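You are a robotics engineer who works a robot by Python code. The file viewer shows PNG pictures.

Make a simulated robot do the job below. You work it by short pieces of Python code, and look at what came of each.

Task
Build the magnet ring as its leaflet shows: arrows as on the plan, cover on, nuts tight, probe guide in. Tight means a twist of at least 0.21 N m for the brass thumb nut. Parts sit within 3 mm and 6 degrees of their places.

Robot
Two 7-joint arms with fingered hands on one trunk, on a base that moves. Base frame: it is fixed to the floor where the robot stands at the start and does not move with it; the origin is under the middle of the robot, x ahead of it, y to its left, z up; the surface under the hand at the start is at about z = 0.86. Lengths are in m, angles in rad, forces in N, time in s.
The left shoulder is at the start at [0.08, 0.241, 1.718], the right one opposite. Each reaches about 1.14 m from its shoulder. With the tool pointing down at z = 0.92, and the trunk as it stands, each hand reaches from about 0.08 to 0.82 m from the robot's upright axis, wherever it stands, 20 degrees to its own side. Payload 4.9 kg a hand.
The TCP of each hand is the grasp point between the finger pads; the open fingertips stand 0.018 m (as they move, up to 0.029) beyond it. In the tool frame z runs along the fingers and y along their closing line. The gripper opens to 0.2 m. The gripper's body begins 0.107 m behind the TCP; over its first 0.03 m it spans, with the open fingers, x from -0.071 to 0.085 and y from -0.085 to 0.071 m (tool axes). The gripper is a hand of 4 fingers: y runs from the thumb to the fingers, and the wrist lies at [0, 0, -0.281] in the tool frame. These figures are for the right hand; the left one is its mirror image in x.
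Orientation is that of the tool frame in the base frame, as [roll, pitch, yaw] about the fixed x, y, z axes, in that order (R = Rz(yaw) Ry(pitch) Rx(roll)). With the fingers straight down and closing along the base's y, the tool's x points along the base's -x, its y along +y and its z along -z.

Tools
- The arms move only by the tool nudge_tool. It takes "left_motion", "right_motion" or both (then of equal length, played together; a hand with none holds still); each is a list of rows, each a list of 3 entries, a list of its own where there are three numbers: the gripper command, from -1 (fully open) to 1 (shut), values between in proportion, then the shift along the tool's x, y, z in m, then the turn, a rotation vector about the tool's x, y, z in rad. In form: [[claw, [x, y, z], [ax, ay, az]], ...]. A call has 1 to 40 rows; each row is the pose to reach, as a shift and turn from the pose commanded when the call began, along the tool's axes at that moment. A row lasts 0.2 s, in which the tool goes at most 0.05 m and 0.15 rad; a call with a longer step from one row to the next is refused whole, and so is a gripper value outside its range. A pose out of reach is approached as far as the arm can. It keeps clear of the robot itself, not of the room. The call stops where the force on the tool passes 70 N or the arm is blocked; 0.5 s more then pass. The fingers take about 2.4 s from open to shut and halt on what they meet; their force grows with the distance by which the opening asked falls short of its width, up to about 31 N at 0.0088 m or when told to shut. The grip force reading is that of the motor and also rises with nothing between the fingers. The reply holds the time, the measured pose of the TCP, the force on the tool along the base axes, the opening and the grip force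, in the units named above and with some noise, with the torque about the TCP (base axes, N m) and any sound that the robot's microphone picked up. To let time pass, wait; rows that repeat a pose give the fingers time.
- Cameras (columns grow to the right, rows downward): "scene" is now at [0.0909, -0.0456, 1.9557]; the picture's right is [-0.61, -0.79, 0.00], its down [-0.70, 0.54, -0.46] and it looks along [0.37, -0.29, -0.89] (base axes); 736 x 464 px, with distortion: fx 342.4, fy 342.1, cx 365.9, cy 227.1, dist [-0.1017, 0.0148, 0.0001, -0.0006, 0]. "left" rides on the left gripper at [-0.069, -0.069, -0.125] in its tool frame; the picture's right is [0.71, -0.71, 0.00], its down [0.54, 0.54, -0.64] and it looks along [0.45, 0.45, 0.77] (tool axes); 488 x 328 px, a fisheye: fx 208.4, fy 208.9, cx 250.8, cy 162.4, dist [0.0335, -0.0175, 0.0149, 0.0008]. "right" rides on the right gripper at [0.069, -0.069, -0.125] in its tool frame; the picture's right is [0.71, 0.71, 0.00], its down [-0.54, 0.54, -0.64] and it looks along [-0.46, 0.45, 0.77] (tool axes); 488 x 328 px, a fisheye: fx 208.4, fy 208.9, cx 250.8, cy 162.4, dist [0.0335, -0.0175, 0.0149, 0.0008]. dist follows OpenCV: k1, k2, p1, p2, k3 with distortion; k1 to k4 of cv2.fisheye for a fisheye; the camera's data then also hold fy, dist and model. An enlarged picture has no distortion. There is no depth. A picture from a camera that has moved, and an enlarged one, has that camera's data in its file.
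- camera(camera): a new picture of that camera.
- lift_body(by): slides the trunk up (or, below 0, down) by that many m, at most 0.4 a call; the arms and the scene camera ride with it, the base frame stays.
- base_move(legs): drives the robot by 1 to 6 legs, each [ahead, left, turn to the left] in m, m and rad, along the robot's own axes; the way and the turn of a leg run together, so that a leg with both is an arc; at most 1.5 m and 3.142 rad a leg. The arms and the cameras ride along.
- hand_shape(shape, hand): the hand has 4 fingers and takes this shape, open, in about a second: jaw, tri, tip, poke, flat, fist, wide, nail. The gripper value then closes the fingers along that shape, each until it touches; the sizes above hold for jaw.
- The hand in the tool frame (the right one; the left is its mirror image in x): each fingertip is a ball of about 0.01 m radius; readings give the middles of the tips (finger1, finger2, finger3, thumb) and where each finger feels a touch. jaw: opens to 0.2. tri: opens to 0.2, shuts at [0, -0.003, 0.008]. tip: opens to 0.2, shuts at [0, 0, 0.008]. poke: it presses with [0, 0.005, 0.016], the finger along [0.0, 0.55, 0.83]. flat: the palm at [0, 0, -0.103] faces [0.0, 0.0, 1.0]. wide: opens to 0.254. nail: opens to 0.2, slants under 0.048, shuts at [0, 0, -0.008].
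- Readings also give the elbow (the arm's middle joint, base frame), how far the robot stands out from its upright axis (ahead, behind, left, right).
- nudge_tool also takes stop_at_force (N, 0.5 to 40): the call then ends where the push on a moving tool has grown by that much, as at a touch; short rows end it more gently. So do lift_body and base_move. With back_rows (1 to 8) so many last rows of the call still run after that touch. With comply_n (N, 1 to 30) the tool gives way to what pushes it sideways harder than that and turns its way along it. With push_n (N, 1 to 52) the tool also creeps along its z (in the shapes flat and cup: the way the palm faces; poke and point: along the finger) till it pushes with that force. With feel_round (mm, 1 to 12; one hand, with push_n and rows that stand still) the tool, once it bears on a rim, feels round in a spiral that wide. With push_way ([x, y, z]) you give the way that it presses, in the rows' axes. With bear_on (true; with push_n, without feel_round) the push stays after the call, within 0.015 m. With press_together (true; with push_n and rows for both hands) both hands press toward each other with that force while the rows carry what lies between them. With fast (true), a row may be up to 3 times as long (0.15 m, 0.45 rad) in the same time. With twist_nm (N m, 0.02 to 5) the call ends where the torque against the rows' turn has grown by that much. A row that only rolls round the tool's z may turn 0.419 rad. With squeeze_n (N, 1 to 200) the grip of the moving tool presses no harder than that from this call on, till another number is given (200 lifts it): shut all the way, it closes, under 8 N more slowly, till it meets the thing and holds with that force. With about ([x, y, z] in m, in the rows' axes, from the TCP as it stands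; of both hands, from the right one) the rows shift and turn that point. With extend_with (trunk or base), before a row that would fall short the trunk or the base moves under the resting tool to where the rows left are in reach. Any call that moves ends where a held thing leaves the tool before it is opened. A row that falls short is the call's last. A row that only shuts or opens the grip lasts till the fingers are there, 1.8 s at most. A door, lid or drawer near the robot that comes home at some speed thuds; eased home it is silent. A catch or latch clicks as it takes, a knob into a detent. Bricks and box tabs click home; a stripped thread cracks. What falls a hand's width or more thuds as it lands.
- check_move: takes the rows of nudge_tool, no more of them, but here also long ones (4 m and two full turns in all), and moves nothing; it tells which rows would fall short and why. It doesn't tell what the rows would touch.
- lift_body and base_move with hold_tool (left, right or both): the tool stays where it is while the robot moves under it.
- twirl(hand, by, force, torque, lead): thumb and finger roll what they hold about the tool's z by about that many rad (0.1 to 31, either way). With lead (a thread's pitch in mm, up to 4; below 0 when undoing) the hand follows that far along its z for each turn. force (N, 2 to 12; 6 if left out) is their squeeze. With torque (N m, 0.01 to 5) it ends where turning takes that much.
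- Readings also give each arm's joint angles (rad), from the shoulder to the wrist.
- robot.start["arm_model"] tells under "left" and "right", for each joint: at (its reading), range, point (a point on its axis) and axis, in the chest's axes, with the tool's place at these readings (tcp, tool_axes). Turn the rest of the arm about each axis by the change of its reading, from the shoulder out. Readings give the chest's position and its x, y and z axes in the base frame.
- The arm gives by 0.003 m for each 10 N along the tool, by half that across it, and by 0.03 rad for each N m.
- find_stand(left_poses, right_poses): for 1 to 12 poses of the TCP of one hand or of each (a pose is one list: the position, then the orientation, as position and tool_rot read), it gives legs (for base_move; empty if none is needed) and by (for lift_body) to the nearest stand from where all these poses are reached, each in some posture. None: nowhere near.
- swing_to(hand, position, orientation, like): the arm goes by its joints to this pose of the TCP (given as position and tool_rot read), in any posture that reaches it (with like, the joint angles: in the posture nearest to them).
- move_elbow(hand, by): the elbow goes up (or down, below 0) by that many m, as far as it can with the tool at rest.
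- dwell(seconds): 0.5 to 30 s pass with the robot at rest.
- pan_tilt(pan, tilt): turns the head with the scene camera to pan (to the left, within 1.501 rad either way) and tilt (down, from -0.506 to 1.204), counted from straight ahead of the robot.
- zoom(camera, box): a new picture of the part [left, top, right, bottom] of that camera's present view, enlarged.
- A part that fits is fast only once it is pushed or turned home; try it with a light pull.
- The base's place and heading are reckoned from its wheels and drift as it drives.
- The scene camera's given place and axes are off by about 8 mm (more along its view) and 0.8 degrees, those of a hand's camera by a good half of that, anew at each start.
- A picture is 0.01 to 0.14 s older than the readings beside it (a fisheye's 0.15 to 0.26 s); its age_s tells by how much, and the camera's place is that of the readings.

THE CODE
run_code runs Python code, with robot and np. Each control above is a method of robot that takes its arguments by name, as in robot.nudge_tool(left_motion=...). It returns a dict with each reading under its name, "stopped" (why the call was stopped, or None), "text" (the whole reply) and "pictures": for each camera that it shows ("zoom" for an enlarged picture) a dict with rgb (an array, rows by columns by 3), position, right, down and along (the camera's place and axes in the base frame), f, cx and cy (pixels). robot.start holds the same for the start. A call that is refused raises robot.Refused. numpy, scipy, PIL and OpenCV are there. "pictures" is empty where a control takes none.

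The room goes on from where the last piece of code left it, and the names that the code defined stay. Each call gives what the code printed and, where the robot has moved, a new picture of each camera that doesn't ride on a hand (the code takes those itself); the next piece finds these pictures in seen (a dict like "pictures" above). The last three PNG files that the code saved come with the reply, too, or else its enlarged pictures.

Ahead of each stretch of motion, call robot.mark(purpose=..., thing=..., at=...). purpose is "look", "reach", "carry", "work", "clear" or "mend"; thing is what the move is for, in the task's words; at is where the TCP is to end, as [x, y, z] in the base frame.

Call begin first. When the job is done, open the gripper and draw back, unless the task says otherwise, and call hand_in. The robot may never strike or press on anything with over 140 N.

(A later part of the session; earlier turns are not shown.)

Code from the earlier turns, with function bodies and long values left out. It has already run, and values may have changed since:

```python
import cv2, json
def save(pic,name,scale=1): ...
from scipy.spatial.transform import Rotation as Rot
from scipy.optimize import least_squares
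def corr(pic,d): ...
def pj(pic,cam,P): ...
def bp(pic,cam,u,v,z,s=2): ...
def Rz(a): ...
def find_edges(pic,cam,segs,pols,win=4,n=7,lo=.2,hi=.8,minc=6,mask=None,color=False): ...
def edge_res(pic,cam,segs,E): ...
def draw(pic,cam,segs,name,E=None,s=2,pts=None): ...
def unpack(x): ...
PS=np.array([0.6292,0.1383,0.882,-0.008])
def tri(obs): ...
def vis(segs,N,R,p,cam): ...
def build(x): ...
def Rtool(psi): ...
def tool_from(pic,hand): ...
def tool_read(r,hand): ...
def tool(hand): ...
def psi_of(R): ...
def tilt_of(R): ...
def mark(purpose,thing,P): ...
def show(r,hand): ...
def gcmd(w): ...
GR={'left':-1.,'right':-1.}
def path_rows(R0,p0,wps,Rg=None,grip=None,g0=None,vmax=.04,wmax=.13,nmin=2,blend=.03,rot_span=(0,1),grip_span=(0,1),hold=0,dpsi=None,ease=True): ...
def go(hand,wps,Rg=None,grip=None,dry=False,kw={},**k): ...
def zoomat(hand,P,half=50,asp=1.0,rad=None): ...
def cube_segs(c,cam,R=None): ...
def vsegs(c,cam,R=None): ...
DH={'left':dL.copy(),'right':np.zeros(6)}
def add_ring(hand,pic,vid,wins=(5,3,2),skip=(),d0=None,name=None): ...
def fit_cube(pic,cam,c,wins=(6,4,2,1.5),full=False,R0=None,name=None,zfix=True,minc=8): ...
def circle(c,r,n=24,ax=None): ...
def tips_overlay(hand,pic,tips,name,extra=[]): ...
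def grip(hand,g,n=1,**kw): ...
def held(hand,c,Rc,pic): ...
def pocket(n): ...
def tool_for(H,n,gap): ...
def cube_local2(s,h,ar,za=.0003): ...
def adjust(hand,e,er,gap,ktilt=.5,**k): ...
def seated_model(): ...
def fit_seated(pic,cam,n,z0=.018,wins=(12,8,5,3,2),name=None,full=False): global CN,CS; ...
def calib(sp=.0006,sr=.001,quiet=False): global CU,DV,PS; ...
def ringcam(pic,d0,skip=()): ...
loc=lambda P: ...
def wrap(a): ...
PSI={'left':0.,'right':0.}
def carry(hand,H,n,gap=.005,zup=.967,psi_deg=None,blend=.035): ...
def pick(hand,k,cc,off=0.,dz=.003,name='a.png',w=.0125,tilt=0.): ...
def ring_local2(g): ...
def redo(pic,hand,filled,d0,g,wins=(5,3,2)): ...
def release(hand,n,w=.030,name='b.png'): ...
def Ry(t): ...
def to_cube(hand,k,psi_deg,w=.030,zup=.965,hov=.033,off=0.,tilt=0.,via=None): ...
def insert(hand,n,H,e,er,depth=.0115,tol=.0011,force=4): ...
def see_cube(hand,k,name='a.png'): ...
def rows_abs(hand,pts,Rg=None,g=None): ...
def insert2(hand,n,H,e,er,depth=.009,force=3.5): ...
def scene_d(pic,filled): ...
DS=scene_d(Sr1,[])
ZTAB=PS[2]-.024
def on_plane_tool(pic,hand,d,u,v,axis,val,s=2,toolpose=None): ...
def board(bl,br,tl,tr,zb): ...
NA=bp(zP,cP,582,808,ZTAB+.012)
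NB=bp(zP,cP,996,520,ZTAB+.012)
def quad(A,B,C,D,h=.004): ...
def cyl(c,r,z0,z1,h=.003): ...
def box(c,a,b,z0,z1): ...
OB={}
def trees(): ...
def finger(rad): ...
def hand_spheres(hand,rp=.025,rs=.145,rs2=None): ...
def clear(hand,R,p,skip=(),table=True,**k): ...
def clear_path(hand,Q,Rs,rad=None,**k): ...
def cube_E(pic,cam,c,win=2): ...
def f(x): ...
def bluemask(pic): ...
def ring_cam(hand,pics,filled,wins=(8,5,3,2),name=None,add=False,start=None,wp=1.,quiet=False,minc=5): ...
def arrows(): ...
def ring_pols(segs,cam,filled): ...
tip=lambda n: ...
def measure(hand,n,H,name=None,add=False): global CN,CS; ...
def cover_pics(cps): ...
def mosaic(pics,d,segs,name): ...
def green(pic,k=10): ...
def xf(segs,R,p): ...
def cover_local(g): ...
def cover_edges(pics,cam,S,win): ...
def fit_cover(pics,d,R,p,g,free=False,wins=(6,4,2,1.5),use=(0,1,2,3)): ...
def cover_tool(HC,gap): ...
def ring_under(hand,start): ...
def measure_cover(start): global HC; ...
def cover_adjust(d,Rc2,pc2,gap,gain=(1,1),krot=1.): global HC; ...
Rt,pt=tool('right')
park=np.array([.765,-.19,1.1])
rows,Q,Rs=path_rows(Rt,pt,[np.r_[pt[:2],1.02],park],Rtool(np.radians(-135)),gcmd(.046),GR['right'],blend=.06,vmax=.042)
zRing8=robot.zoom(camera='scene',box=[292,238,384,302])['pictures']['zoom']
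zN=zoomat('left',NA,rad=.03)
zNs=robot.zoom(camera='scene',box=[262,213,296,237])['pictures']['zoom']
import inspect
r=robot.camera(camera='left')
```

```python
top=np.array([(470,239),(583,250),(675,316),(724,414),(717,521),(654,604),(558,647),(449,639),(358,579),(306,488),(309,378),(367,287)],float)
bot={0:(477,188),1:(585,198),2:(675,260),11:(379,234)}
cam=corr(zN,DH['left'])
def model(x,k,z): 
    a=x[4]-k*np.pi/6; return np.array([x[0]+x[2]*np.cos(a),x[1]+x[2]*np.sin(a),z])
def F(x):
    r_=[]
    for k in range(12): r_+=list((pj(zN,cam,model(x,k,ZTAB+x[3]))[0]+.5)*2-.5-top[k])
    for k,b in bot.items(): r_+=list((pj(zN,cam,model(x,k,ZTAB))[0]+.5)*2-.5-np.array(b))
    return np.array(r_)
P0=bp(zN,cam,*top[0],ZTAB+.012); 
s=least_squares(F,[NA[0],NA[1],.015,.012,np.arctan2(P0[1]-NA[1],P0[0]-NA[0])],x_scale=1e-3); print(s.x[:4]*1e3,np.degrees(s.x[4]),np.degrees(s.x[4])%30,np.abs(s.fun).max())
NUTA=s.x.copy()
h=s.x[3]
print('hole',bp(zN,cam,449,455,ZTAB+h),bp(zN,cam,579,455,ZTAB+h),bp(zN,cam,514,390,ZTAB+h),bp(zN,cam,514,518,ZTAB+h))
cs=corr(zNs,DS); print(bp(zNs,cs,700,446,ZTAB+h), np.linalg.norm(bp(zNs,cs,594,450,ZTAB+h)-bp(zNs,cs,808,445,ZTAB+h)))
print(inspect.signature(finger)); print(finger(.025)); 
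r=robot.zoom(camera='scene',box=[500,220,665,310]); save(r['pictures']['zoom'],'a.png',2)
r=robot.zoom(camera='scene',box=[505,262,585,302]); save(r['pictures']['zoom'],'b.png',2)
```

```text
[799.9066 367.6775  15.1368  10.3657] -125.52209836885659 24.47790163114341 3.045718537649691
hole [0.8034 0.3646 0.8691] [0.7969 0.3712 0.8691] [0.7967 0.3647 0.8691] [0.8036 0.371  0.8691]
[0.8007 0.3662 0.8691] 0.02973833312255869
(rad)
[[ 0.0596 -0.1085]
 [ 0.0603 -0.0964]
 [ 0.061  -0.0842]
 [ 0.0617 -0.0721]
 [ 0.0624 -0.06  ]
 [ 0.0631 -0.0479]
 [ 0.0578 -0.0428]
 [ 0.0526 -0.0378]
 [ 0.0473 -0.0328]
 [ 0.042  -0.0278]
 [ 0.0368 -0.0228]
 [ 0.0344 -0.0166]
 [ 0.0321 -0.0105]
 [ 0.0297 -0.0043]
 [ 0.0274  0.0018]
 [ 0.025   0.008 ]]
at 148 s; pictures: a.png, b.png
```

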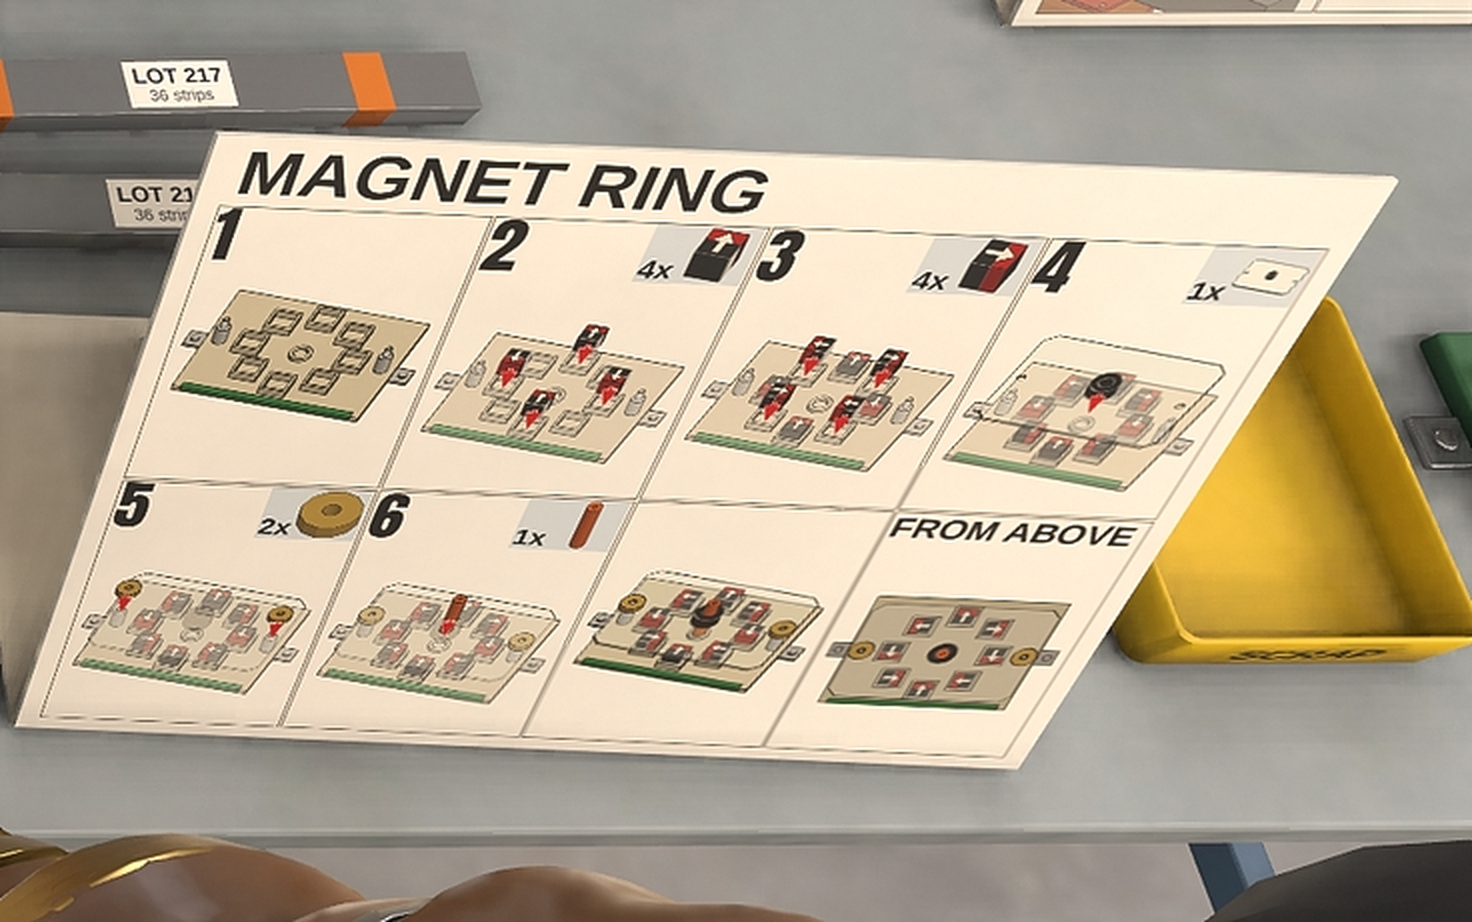

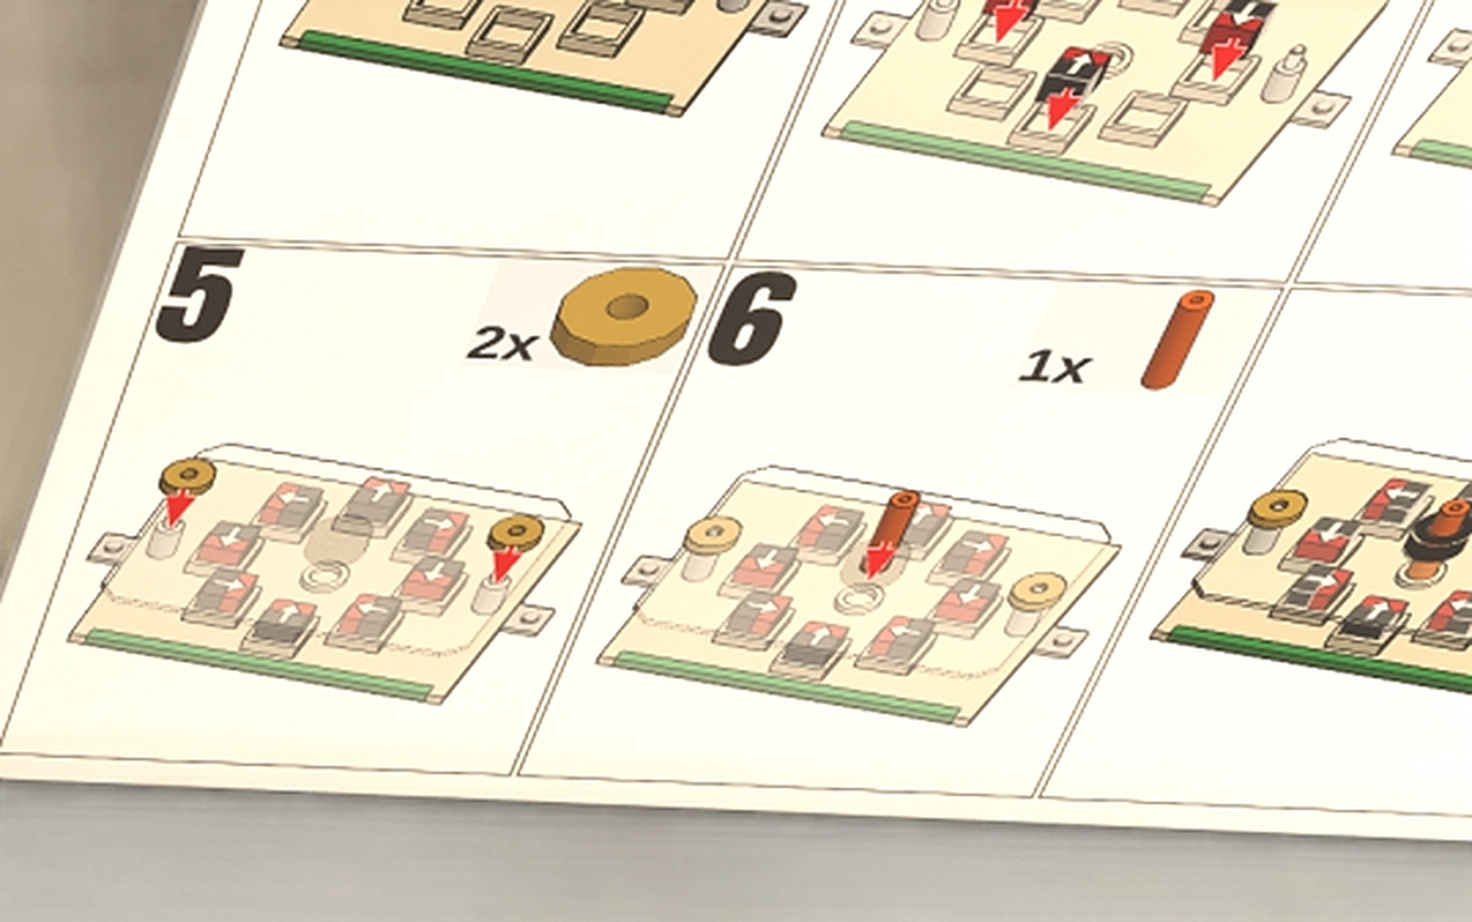

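```python
R,p=tool('left'); print(p,np.degrees(psi_of(R)))
print({k:(round(v[0]*1e3),v[1]) for k,v in clear('left',R,p,rp=.11).items()})
for psi in (-80.5,-110.5,-50.5):
    for z in (.877,.866):
        print(psi,z,{k:(round(v[0]*1e3),v[1]) for k,v in clear('left',Rtool(np.radians(psi)),np.array([.7999,.3675,z]),rp=.035).items() if v[0]<.05})
print(finger(.145)); print(finger(.116)); print(finger(.11))
print(robot.start['arm_model']['left'])
r=robot.camera(camera='left'); print(r['text'])
```

```text
[0.7853 0.3696 0.9943] -90.21419461064637
{'strip': (132, 's-'), 'plan': (17, 'f2'), 'leaflet': (634, 's-'), 'strips': (599, 's-'), 'guide': (362, 's-'), 'ring': (138, 's-'), 'cover': (117, 's-'), 'table': (117, 'f2')}
-80.5 0.877 {'plan': (10, 'f2'), 'table': (-2, 'f2')}
-80.5 0.866 {'plan': (4, 'f2'), 'table': (-13, 'f2')}
-110.5 0.877 {'plan': (12, 'f2'), 'ring': (28, 's-'), 'cover': (36, 's-'), 'table': (-2, 'f2')}
-110.5 0.866 {'plan': (7, 'f2'), 'ring': (23, 's-'), 'cover': (37, 's-'), 'table': (-13, 'f2')}
-50.5 0.877 {'plan': (-13, 's-'), 'table': (-2, 'f2')}
-50.5 0.866 {'plan': (-13, 's-'), 'table': (-13, 'f2')}
[[ 0.0596 -0.1085]
 [ 0.0678 -0.0999]
 [ 0.076  -0.0913]
 [ 0.0841 -0.0828]
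 [ 0.0923 -0.0742]
 [ 0.1005 -0.0656]
 [ 0.1058 -0.0599]
 [ 0.1112 -0.0542]
 [ 0.1165 -0.0484]
 [ 0.1219 -0.0427]
 [ 0.1272 -0.037 ]
 [ 0.1308 -0.032 ]
 [ 0.1343 -0.027 ]
 [ 0.1379 -0.022 ]
 [ 0.1414 -0.017 ]
 [ 0.145  -0.012 ]]
[[ 0.0596 -0.1085]
 [ 0.0663 -0.0987]
 [ 0.073  -0.0889]
 [ 0.0796 -0.0792]
 [ 0.0863 -0.0694]
 [ 0.093  -0.0596]
 [ 0.0961 -0.0527]
 [ 0.0993 -0.0458]
 [ 0.1024 -0.0389]
 [ 0.1056 -0.032 ]
 [ 0.1087 -0.0251]
 [ 0.1102 -0.0189]
 [ 0.1116 -0.0127]
 [ 0.1131 -0.0064]
 [ 0.1145 -0.0002]
 [ 0.116   0.006 ]]
[[ 0.0596 -0.1085]
 [ 0.066  -0.0986]
 [ 0.0723 -0.0886]
 [ 0.0787 -0.0787]
 [ 0.085  -0.0687]
 [ 0.0914 -0.0588]
 [ 0.094  -0.052 ]
 [ 0.0966 -0.0453]
 [ 0.0992 -0.0385]
 [ 0.1018 -0.0317]
 [ 0.1043 -0.025 ]
 [ 0.1055 -0.0187]
 [ 0.1066 -0.0125]
 [ 0.1077 -0.0063]
 [ 0.1089 -0.    ]
 [ 0.11    0.0062]]
{'at': [-0.21066, 0.26389, 0.03456, 1.75144, -0.00977, -2.01306, 1.74393], 'range': [[-1.8675, 1.8675], [-1.15192, 2.16421], [-2.56563, 2.56563], [0.03491, 2.56563], [-2.86234, 2.86234], [-2.00713, 2.00713], [-3.00197, 3.00197]], 'point': [[0.0744, 0.2436, 0.1103], [0.0748, 0.2434, 0.0], [0.1094, 0.2359, -0.1294], [0.2295, 0.2115, -0.4204], [0.3644, 0.1875, -0.4005], [0.6137, 0.144, -0.279], [0.614, 0.1439, -0.349]], 'axis': [[-0.003, 0.0014, 1.0], [-0.2091, -0.9779, 0.0008], [-0.2581, 0.056, 0.9645], [-0.1764, -0.9843, 0.0099], [-0.8881, 0.1548, -0.4328], [-0.1723, -0.9851, 0.001], [-0.005, 0.0019, 1.0]], 'slides': [False, False, False, False, False, False, False], 'tcp': [0.6151, 0.1435, -0.5597], 'tool_axes': [[-1.0, 0.0, -0.005], [0.0, 1.0, -0.0019], [0.005, -0.0019, -1.0]]}
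taken
at 148 s; pictures: none, as the robot has not moved
```

```python
NA=np.array([.7999,.3674,ZTAB+.0102])
R0,p0=tool('left'); Rg=Rtool(np.radians(-50.5))
tgt=np.array([NA[0],NA[1],.886])
wps=[[.790,.368,.975],[NA[0],NA[1],.93],tgt]
rows,Q,Rs=path_rows(R0,p0,wps,Rg,gcmd(.044),-1,vmax=.014,nmin=14,rot_span=(0,.7),grip_span=(0,.05),hold=2)
n=len(Q); print(n)
best={}
for i,(p,R) in enumerate(zip(Q,Rs)):
    rad=max(.032,.11-max(0,i-1.5)*.2*.1/2.4)
    c=clear('left',R,p,rp=rad,rs=rad); print(i,round(rad,3),p,round(c['plan'][0]*1e3),c['plan'][1])
```

```text
15
0 0.11 [0.7853 0.3696 0.9943] 17 f2
1 0.11 [0.7856 0.3695 0.993 ] 17 f2
2 0.106 [0.7865 0.3692 0.9891] 18 f2
3 0.098 [0.7881 0.3688 0.9826] 21 f2
4 0.089 [0.7902 0.3683 0.9736] 23 f2
5 0.081 [0.7927 0.3679 0.9627] 25 f2
6 0.072 [0.7951 0.3677 0.9518] 26 f2
7 0.064 [0.7971 0.3676 0.9408] 27 f2
8 0.056 [0.7985 0.3675 0.9296] 29 f2
9 0.047 [0.7994 0.3674 0.9185] 30 f2
10 0.039 [0.7998 0.3674 0.9073] 30 f2
11 0.032 [0.7999 0.3674 0.898 ] 30 f2
12 0.032 [0.7999 0.3674 0.8913] 27 f2
13 0.032 [0.7999 0.3674 0.8873] 25 f2
14 0.032 [0.7999 0.3674 0.886 ] 25 f2
at 148 s; pictures: none, as the robot has not moved
```

```python
mark('reach','brass thumb nut',[NA[0],NA[1],.878])
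r=robot.hand_shape(shape='jaw',hand='left'); GR['left']=-1; show(r,'left')
r=go('left',wps,Rg,gcmd(.044),vmax=.014,nmin=14,rot_span=(0,.7),grip_span=(0,.05),hold=2,kw=dict(stop_at_force=None) if False else {})
zA1=zoomat('left',NA,rad=.04); save(zA1,'a.png',2)
save(robot.camera(camera='left')['pictures']['left'],'l.png',2)
```

```text
t 148.8 stopped: None | p [0.7863 0.3686 0.9959] psi -90.10 F [ 0.6196 -0.1616 -0.8   ] M [ 0.022   0.0039 -0.02  ] w 0.1927 gf 0.0
    left_fingertips: [[-0.1098, -0.0003, 0.0078], [0.0003, 0.1088, 0.0093], [0.1111, -0.0006, 0.0086], [-0.0003, -0.1098, 0.0088]]
    left_joint angles: [-0.154, 0.271, 0.389, 1.372, -0.101, -1.621, -0.227]
t 153.1 stopped: None | p [0.7986 0.3655 0.8884] psi -50.68 F [-0.2595  0.1806  0.2   ] M [-0.02  0.01 -0.01] w 0.044 gf 0.0
    left_fingertips: [[-0.0315, 0.0, 0.0081], [0.0003, 0.0315, 0.0079], [0.0306, -0.0005, 0.008], [-0.0001, -0.0323, 0.0085]]
    left_joint angles: [-0.155, 0.372, 0.482, 0.977, -0.175, -1.312, 0.438]
    left joints allow a turn about the tool's z of: [3.665, -2.793]
    cam-tcp [0.7988 0.3677 0.8881] psi -50.61 tilt [-0.0004  0.0026  0.    ] rows 16
at 153 s; pictures: scene, a.png, l.png
```

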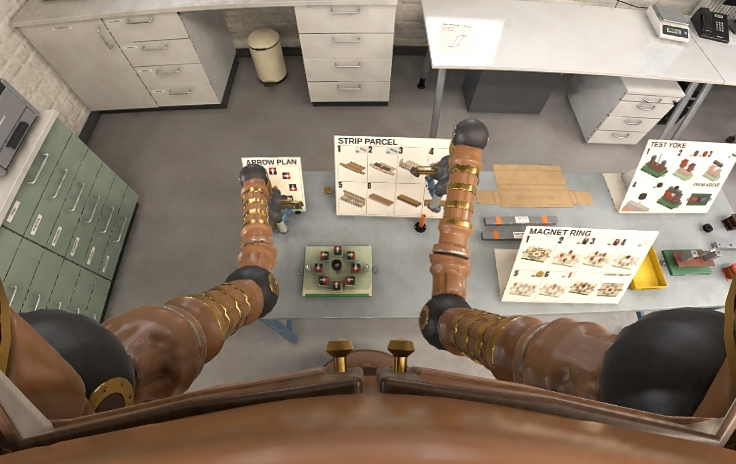

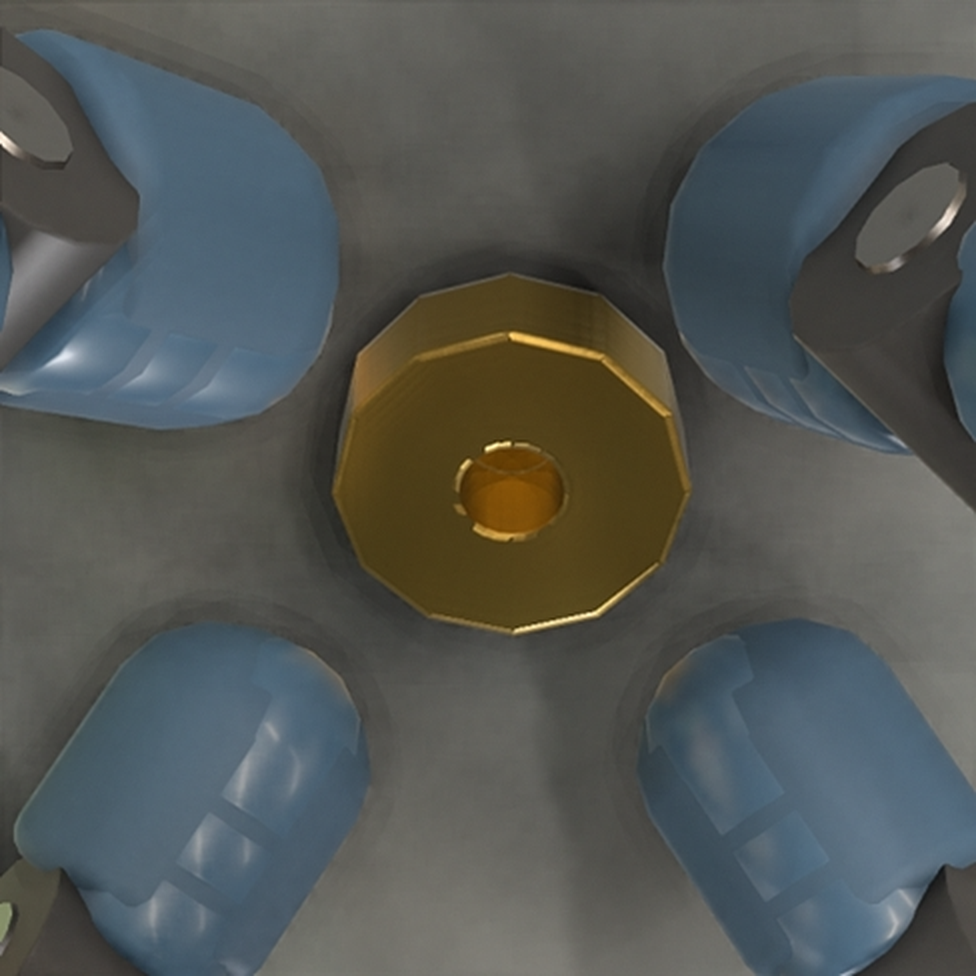

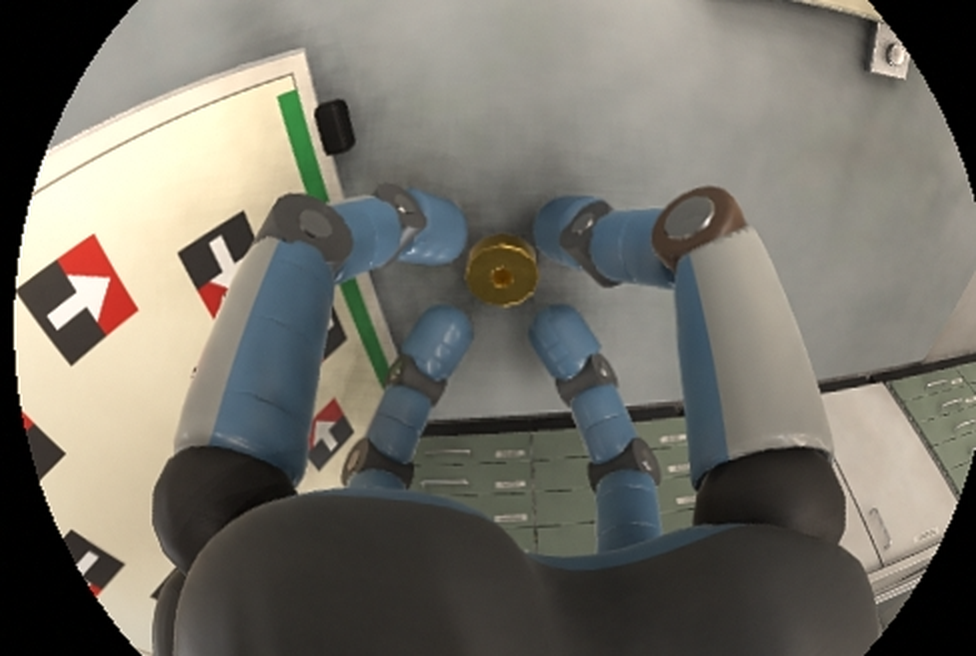

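```python
NR,NH=.015,.010
def nut_segs(x):
    "x: top centre (3), yaw of a corner, tilt rotvec (2)"
    Rn=Rot.from_rotvec([x[4],x[5],0]).as_matrix()@Rz(x[3])
    V=lambda k,z: x[:3]+Rn@np.array([NR*np.cos(k*np.pi/6),NR*np.sin(k*np.pi/6),z])
    return [(V(k,0),V(k+1,0)) for k in range(12)]+[(V(k,-NH),V(k+1,-NH)) for k in range(12)]+[(V(k,0),V(k,-NH)) for k in range(12)],Rn
def nut_pols(x,cam):
    segs,Rn=nut_segs(x); face=[]
    for k in range(12):
        n=Rn@np.array([np.cos((k+.5)*np.pi/6),np.sin((k+.5)*np.pi/6),0]); d=cam[1]-segs[k][0]; face.append(n@d/np.linalg.norm(d))
    return [0 if f<0 else None for f in face]+[0 if f>.03 else None for f in face]+[0 if face[k]*face[k-1]<0 else None for k in range(12)]
def brass(pic):
    a=np.asarray(pic['rgb']).astype(float); return (a[...,0]+a[...,1])/2-a[...,2]
def nut_fit(pics,cams,x0,wins=(14,8,4,3),wt=30.,name=None,wz=0.,minc=4):
    x=np.array(x0,float); x0=x.copy()
    ps=[dict(p,rgb=np.clip(np.dstack([brass(p)*1.5+60]*2+[np.asarray(p['rgb']).astype(float).mean(2)]),0,255).astype(np.uint8)) for p in pics]
    for win in wins:
        Es=[find_edges(p,c,nut_segs(x)[0],nut_pols(x,c),win=win,n=5,minc=minc) for p,c in zip(ps,cams)]
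        f=lambda x:np.concatenate([edge_res(p,c,nut_segs(x)[0],E) for p,c,E in zip(ps,cams,Es) if len(E)]); sc=max(.6,win/4)
        def F(x): r_=f(x); return np.r_[np.sign(r_)*np.sqrt(np.log1p((r_/sc)**2))*sc,(x[4:]-x0[4:])*wt,(x[2]-x0[2])*wz]
        x=least_squares(F,x,x_scale=[1e-3]*3+[.05]*3).x
    print('nut top',x[:3],'corner %.1f'%(np.degrees(x[3])%30),'tilt',np.degrees(x[4:]),'n',len(f(x)),'med %.2f'%np.median(np.abs(f(x))))
    if name: draw(pics[0],cams[0],nut_segs(x)[0][:24],name,Es[0])
    return x
def in_tool(pic,hand,P):
    R,p=tool_from(pic,hand); return R.T@(np.array(P)-p)
x=nut_fit([zN],[corr(zN,DH['left'])],[NA[0],NA[1],NA[2],np.radians(24.5),0,0],wt=300)
x=nut_fit([zA1],[corr(zA1,DH['left'])],[NA[0],NA[1],NA[2],np.radians(24.5),0,0],name='a.png',wt=300)
print(in_tool(zA1,'left',x[:3])*1e3)
x=nut_fit([zA1],[corr(zA1,DH['left'])],[NA[0],NA[1],NA[2],np.radians(24.5),0,0],wt=300,wz=1e5)
print(in_tool(zA1,'left',x[:3])*1e3)
# the finger tips' balls as a check on the camera
R,p=tool_from(zA1,'left'); segs=[]
for t in r['left_fingertips']:
    c=p+R@np.array(t); segs+=circle(c,.01,ax=corr(zA1,DH['left'])[1]-c)
draw(zA1,corr(zA1,DH['left']),segs,'b.png')
```

```text
nut top [0.7989 0.3668 0.8726] corner 24.6 tilt [-0.0318  0.0043] n 66 med 0.22
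nut top [0.7976 0.3675 0.8741] corner 24.7 tilt [-0.0136 -0.0011] n 67 med 0.18
[ 0.608  -1.026  14.0042]
nut top [0.7979 0.3709 0.869 ] corner 14.1 tilt [ 0.0235 -0.0167] n 40 med 0.79
[ 3.0336  1.3393 19.1771]
at 153 s; pictures: a.png, b.png
```

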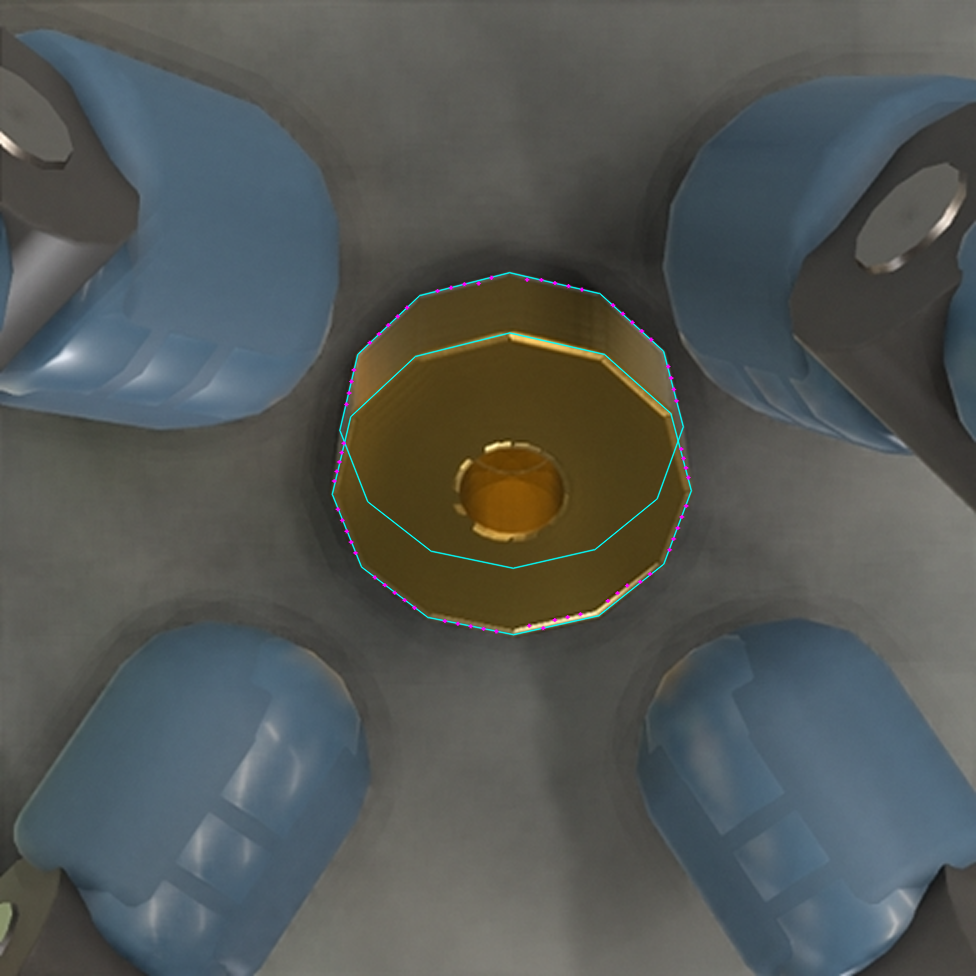

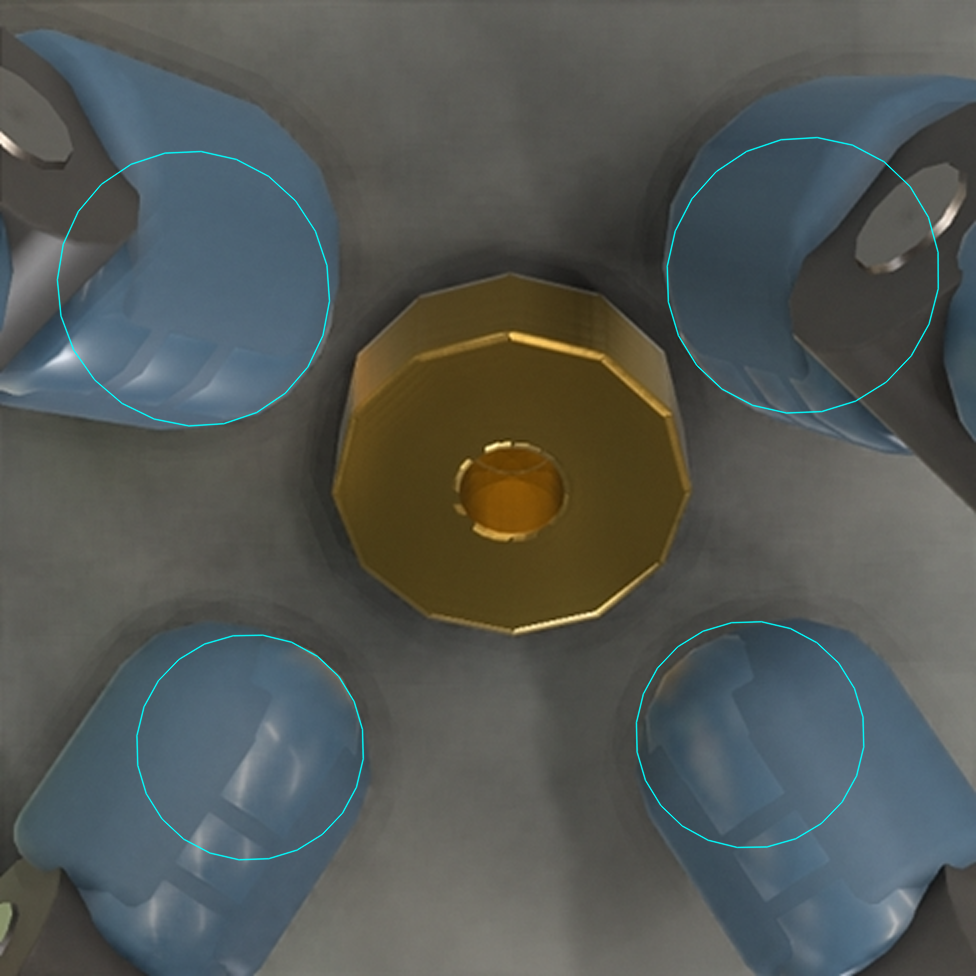

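```python
g=GR['left']
rows=[[g,[.0010*min(1,k/2),-.0002,z],[0,0,0]] for k,z in enumerate([.002,.004,.0055,.007,.008,.009,.010,.011,.012,.013],1)]
r=robot.nudge_tool(left_motion=rows,stop_at_force=2); show(r,'left')
zA2=zoomat('left',NA,rad=.04)
NR=.0152
x=nut_fit([zA2],[corr(zA2,DH['left'])],[NA[0]-.001,NA[1],NA[2]+.002,np.radians(24.5),0,0],name='a.png',wt=300,wins=(25,14,8,4,3))
print(in_tool(zA2,'left',x[:3])*1e3)
```

```text
t 155.1 stopped: stopped in row 8 (left hand): the force on the tool changed by as much as was asked; the commanded pose now lies on the row's line, as far along as the tool got | p [0.7994 0.3656 0.8792] psi -50.68 F [-0.5     0.0013  1.1   ] M [-0.022  -0.0039  0.    ] w 0.0442 gf 0.2
    left_fingertips: [[-0.0315, 0.0, 0.0081], [0.0003, 0.0315, 0.0079], [0.0306, -0.0005, 0.008], [-0.0001, -0.0323, 0.0085]]
    left_touch: [-, -, -, [0.0005, -0.0329, 0.0191]]
    left_joint angles: [-0.147, 0.382, 0.482, 0.941, -0.18, -1.286, 0.436]
    left joints allow a turn about the tool's z of: [3.665, -2.793]
    stopped in row 8 (left hand): the force on the tool changed by as much as was asked; the commanded pose now lies on the row's line, as far along as the tool got
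nut top [0.7975 0.3668 0.8711] corner 24.6 tilt [-0.0119 -0.0184] n 66 med 0.17
[ 0.8632 -0.2464  7.0437]
at 155 s; pictures: scene, a.png
```

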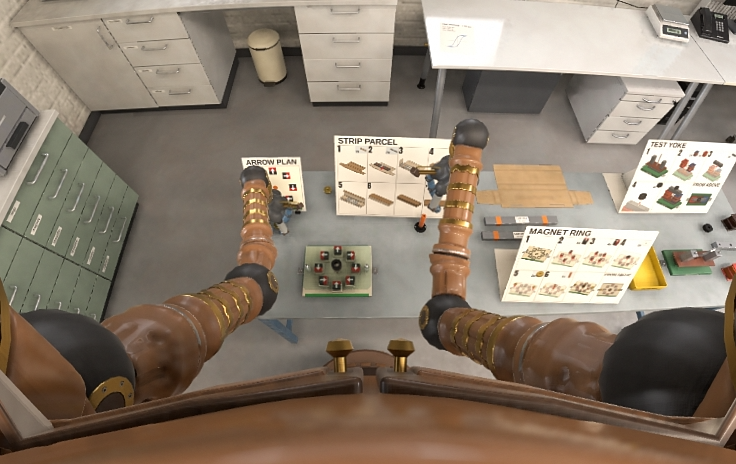

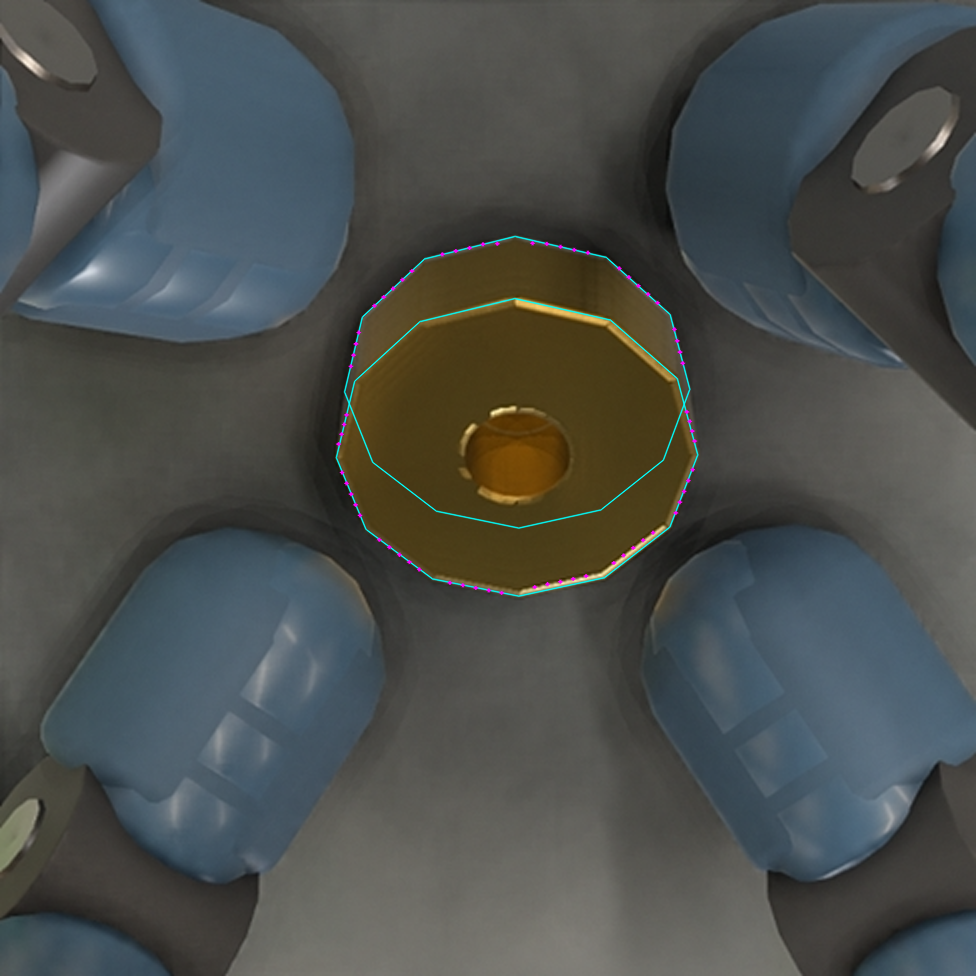

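```python
r=robot.nudge_tool(left_motion=[[1.,[0,0,0],[0,0,0]]]*2,squeeze_n=8,push_n=3); GR['left']=1.; show(r,'left')
zA3=zoomat('left',NA,rad=.04)
x=nut_fit([zA3],[corr(zA3,DH['left'])],x,name='a.png',wt=300,wins=(14,8,4,3))
print(in_tool(zA3,'left',x[:3])*1e3)
```

```text
t 156.4 stopped: None | p [0.7997 0.3652 0.8787] psi -50.68 F [-0.9809 -0.3575  2.4   ] M [-0.0098  0.08    0.01  ] w 0.0278 gf 8.1
    left_fingertips: [[-0.0226, 0.0001, 0.0082], [-0.0003, 0.0221, 0.0078], [0.0228, -0.0006, 0.0078], [-0.0003, -0.0224, 0.0066]]
    left_touch: [[-0.0148, 0.0006, 0.0087], [0.0005, 0.015, 0.0068], [0.0158, 0.0002, 0.0088], [-0.0001, -0.0162, 0.0098]]
    left_joint angles: [-0.147, 0.382, 0.482, 0.939, -0.18, -1.283, 0.436]
    left joints allow a turn about the tool's z of: [3.665, -2.793]
nut top [0.7988 0.3684 0.8702] corner 25.0 tilt [ 0.0037 -0.0385] n 52 med 0.41
[1.7736 1.2404 7.5513]
at 156 s; pictures: scene, a.png
```

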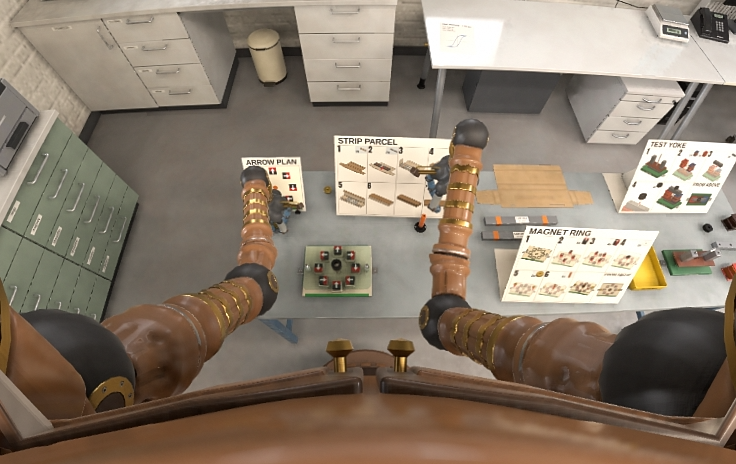

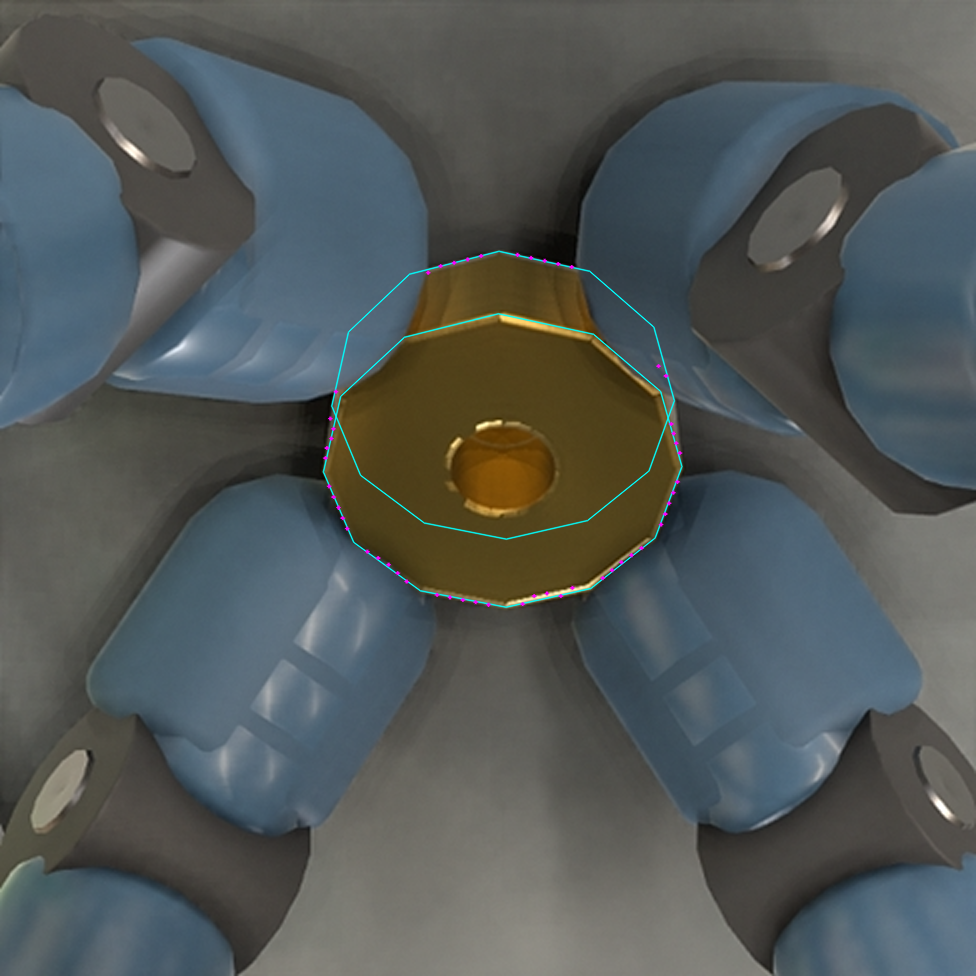

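```python
SE=np.array([PS[0],PS[1]-.099,.9188]); SW=np.array([PS[0],PS[1]+.099,.9188])
mark('carry','brass thumb nut',SE+[0,0,.019])
r=robot.nudge_tool(left_motion=[[1.,[0,0,-z],[0,0,0]] for z in (.004,.011,.018,.022)]); show(r,'left')
def nut_inhand(hand,xt,name='a.png',wt=100,wins=(14,8,4,3)):
    "xt: guess in the tool frame (top centre, corner angle about tool z)"
    R,p=tool(hand); P=p+R@np.array(xt[:3]); z=zoomat(hand,P,rad=.04); R,p=tool_from(z,hand)
    c=R@np.array([np.cos(xt[3]),np.sin(xt[3]),0]); t=np.cross([0,0,1],-R[:,2])
    x=nut_fit([z],[corr(z,DH[hand])],[*(p+R@np.array(xt[:3])),np.arctan2(c[1],c[0]),t[0],t[1]],name=name,wt=wt,wins=wins)
    c=R.T@np.array([np.cos(x[3]),np.sin(x[3]),0]); o=np.r_[R.T@(x[:3]-p),np.arctan2(c[1],c[0])]
    print('in tool',o[:3]*1e3,'corner %.1f'%(np.degrees(o[3])%30)); return o,x,z
xt,x,zA4=nut_inhand('left',[.0012,.0008,.008,np.radians(15)])
```

```text
t 157.5 stopped: None | p [0.7991 0.3674 0.9028] psi -50.68 F [1.1005 0.1972 0.2   ] M [-0.014  0.002 -0.03 ] w 0.0276 gf 8.0
    left_fingertips: [[-0.0226, 0.0001, 0.0082], [0.0, 0.0228, 0.0081], [0.0228, -0.0006, 0.0078], [-0.0004, -0.0219, 0.0081]]
    left_touch: [[-0.0142, 0.0019, 0.0078], [-0.0002, 0.0153, 0.0079], [0.0141, -0.0001, 0.0078], [0.0, -0.0146, 0.0071]]
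    left_joint angles: [-0.166, 0.358, 0.48, 1.031, -0.164, -1.351, 0.438]
    left joints allow a turn about the tool's z of: [3.665, -2.793]
nut top [0.7989 0.3713 0.8904] corner 24.9 tilt [ 0.1483 -0.0724] n 51 med 1.10
in tool [ 3.2434  3.0889 10.0713] corner 14.5
at 157 s; pictures: scene, a.png
```

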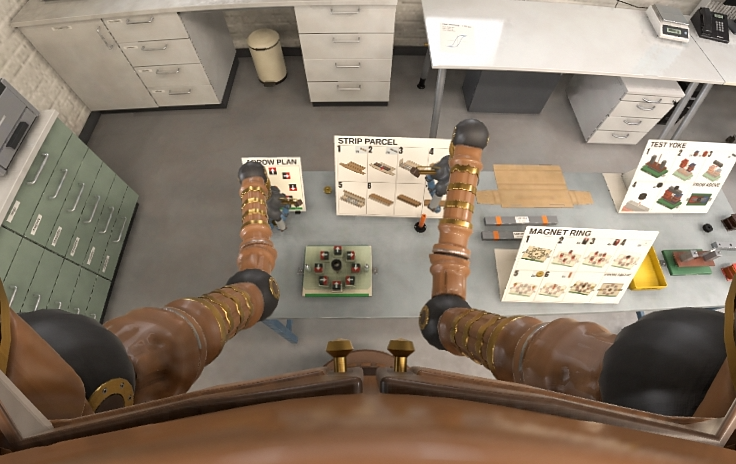

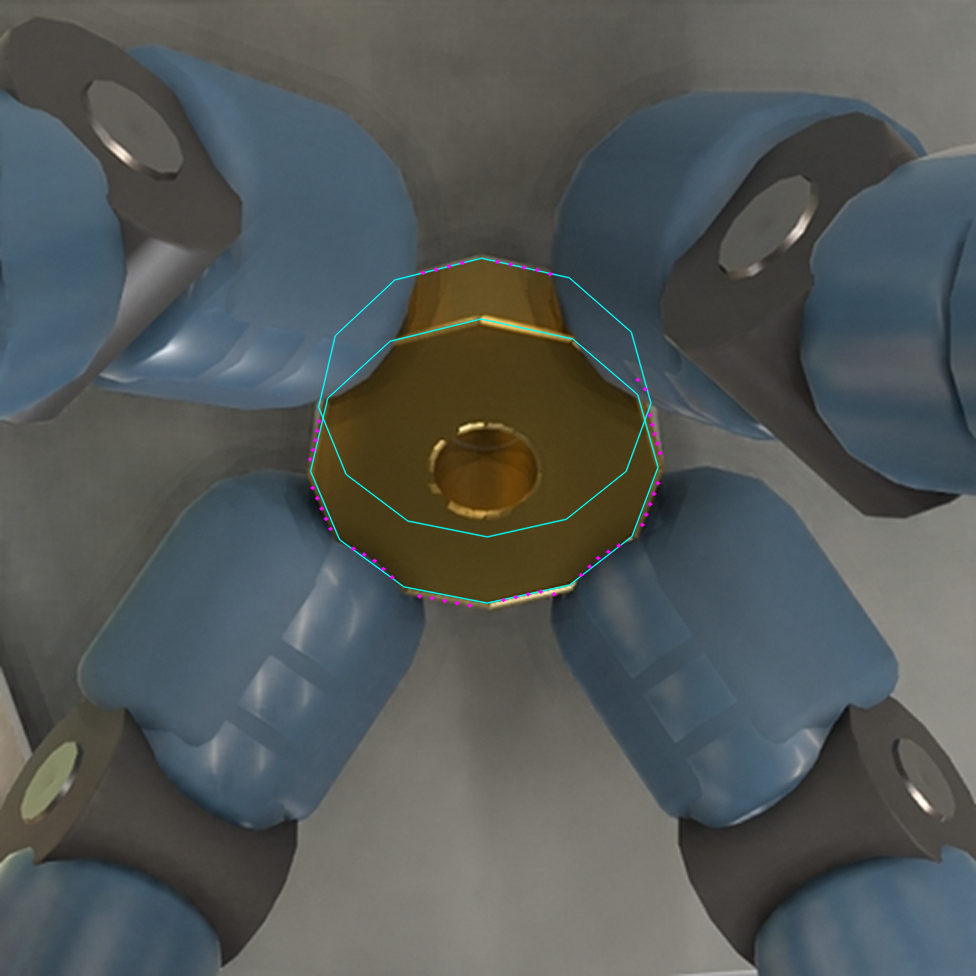

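```python
def nut_fit(pics,cams,x0,wins=(14,8,4,3),wt=30.,name=None,wz=0.,minc=4):
    x=np.array(x0,float); x0=x.copy()
    ps=[dict(p,rgb=np.clip(np.dstack([brass(p)*1.5+60]*2+[np.asarray(p['rgb']).astype(float).mean(2)]),0,255).astype(np.uint8)) for p in pics]
    mk=[cv2.dilate((cv2.GaussianBlur(brass(p),(0,0),1.5)<-8).astype(np.uint8),np.ones((13,13)))>0 for p in pics]
    for win in wins:
        Es=[find_edges(p,c,nut_segs(x)[0],nut_pols(x,c),win=win,n=9,lo=.1,hi=.9,minc=minc,mask=m) for p,c,m in zip(ps,cams,mk)]
        f=lambda x:np.concatenate([edge_res(p,c,nut_segs(x)[0],E) for p,c,E in zip(ps,cams,Es) if len(E)]); sc=max(.6,win/4)
        def F(x): r_=f(x); return np.r_[np.sign(r_)*np.sqrt(np.log1p((r_/sc)**2))*sc,(x[4:]-x0[4:])*wt,(x[2]-x0[2])*wz]
        x=least_squares(F,x,x_scale=[1e-3]*3+[.05]*3).x
    print('nut top',x[:3],'corner %.1f'%(np.degrees(x[3])%30),'tilt',np.degrees(x[4:]),'n',len(f(x)),'med %.2f'%np.median(np.abs(f(x))))
    if name: draw(pics[0],cams[0],nut_segs(x)[0][:24],name,Es[0])
    return x
for z,xx in ((zA2,[0.7975,0.3668,0.8711]),(zA3,[0.7988,0.3684,0.8702])):
    x=nut_fit([z],[corr(z,DH['left'])],xx+[np.radians(24.7),0,0],wt=30); print(in_tool(z,'left',x[:3])*1e3)
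xt,x,zA4=nut_inhand('left',[.0012,.0008,.008,np.radians(15)],wt=30)
R0,p0=tool('left')
for psi in (40,55,65,75):
    rows=[[1.,list(R0.T@(SE+[0,0,.03]-p0)),list(Rot.from_matrix(R0.T@Rtool(np.radians(psi))).as_rotvec())]]
    print(psi,robot.check_move(left_motion=rows)['text'])
```

```text
nut top [0.7975 0.3667 0.8713] corner 24.4 tilt [-0.3158 -0.2119] n 121 med 0.14
[ 0.8399 -0.3315  6.8846]
nut top [0.7989 0.3688 0.8695] corner 24.4 tilt [ 1.5    -0.4249] n 48 med 0.31
[1.9936 1.4933 8.2688]
nut top [0.7985 0.3701 0.8925] corner 23.3 tilt [ 0.3181 -1.1889] n 44 med 0.50
in tool [2.536  2.0679 7.9688] corner 16.1
40 every row is in reach
left fingertips at the last pose, as now bent (base frame): [[0.55, -0.34, 0.941], [0.526, -0.318, 0.941], [0.505, -0.343, 0.941], [0.529, -0.363, 0.941]]
55 every row is in reach
left fingertips at the last pose, as now bent (base frame): [[0.549, -0.334, 0.941], [0.52, -0.319, 0.941], [0.506, -0.349, 0.941], [0.535, -0.362, 0.941]]
65 every row is in reach
left fingertips at the last pose, as now bent (base frame): [[0.547, -0.331, 0.941], [0.517, -0.321, 0.941], [0.507, -0.352, 0.941], [0.538, -0.361, 0.941]]
75 every row is in reach
left fingertips at the last pose, as now bent (base frame): [[0.545, -0.328, 0.941], [0.513, -0.323, 0.941], [0.51, -0.356, 0.941], [0.541, -0.359, 0.941]]
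at 157 s; pictures: scene, a.png
```

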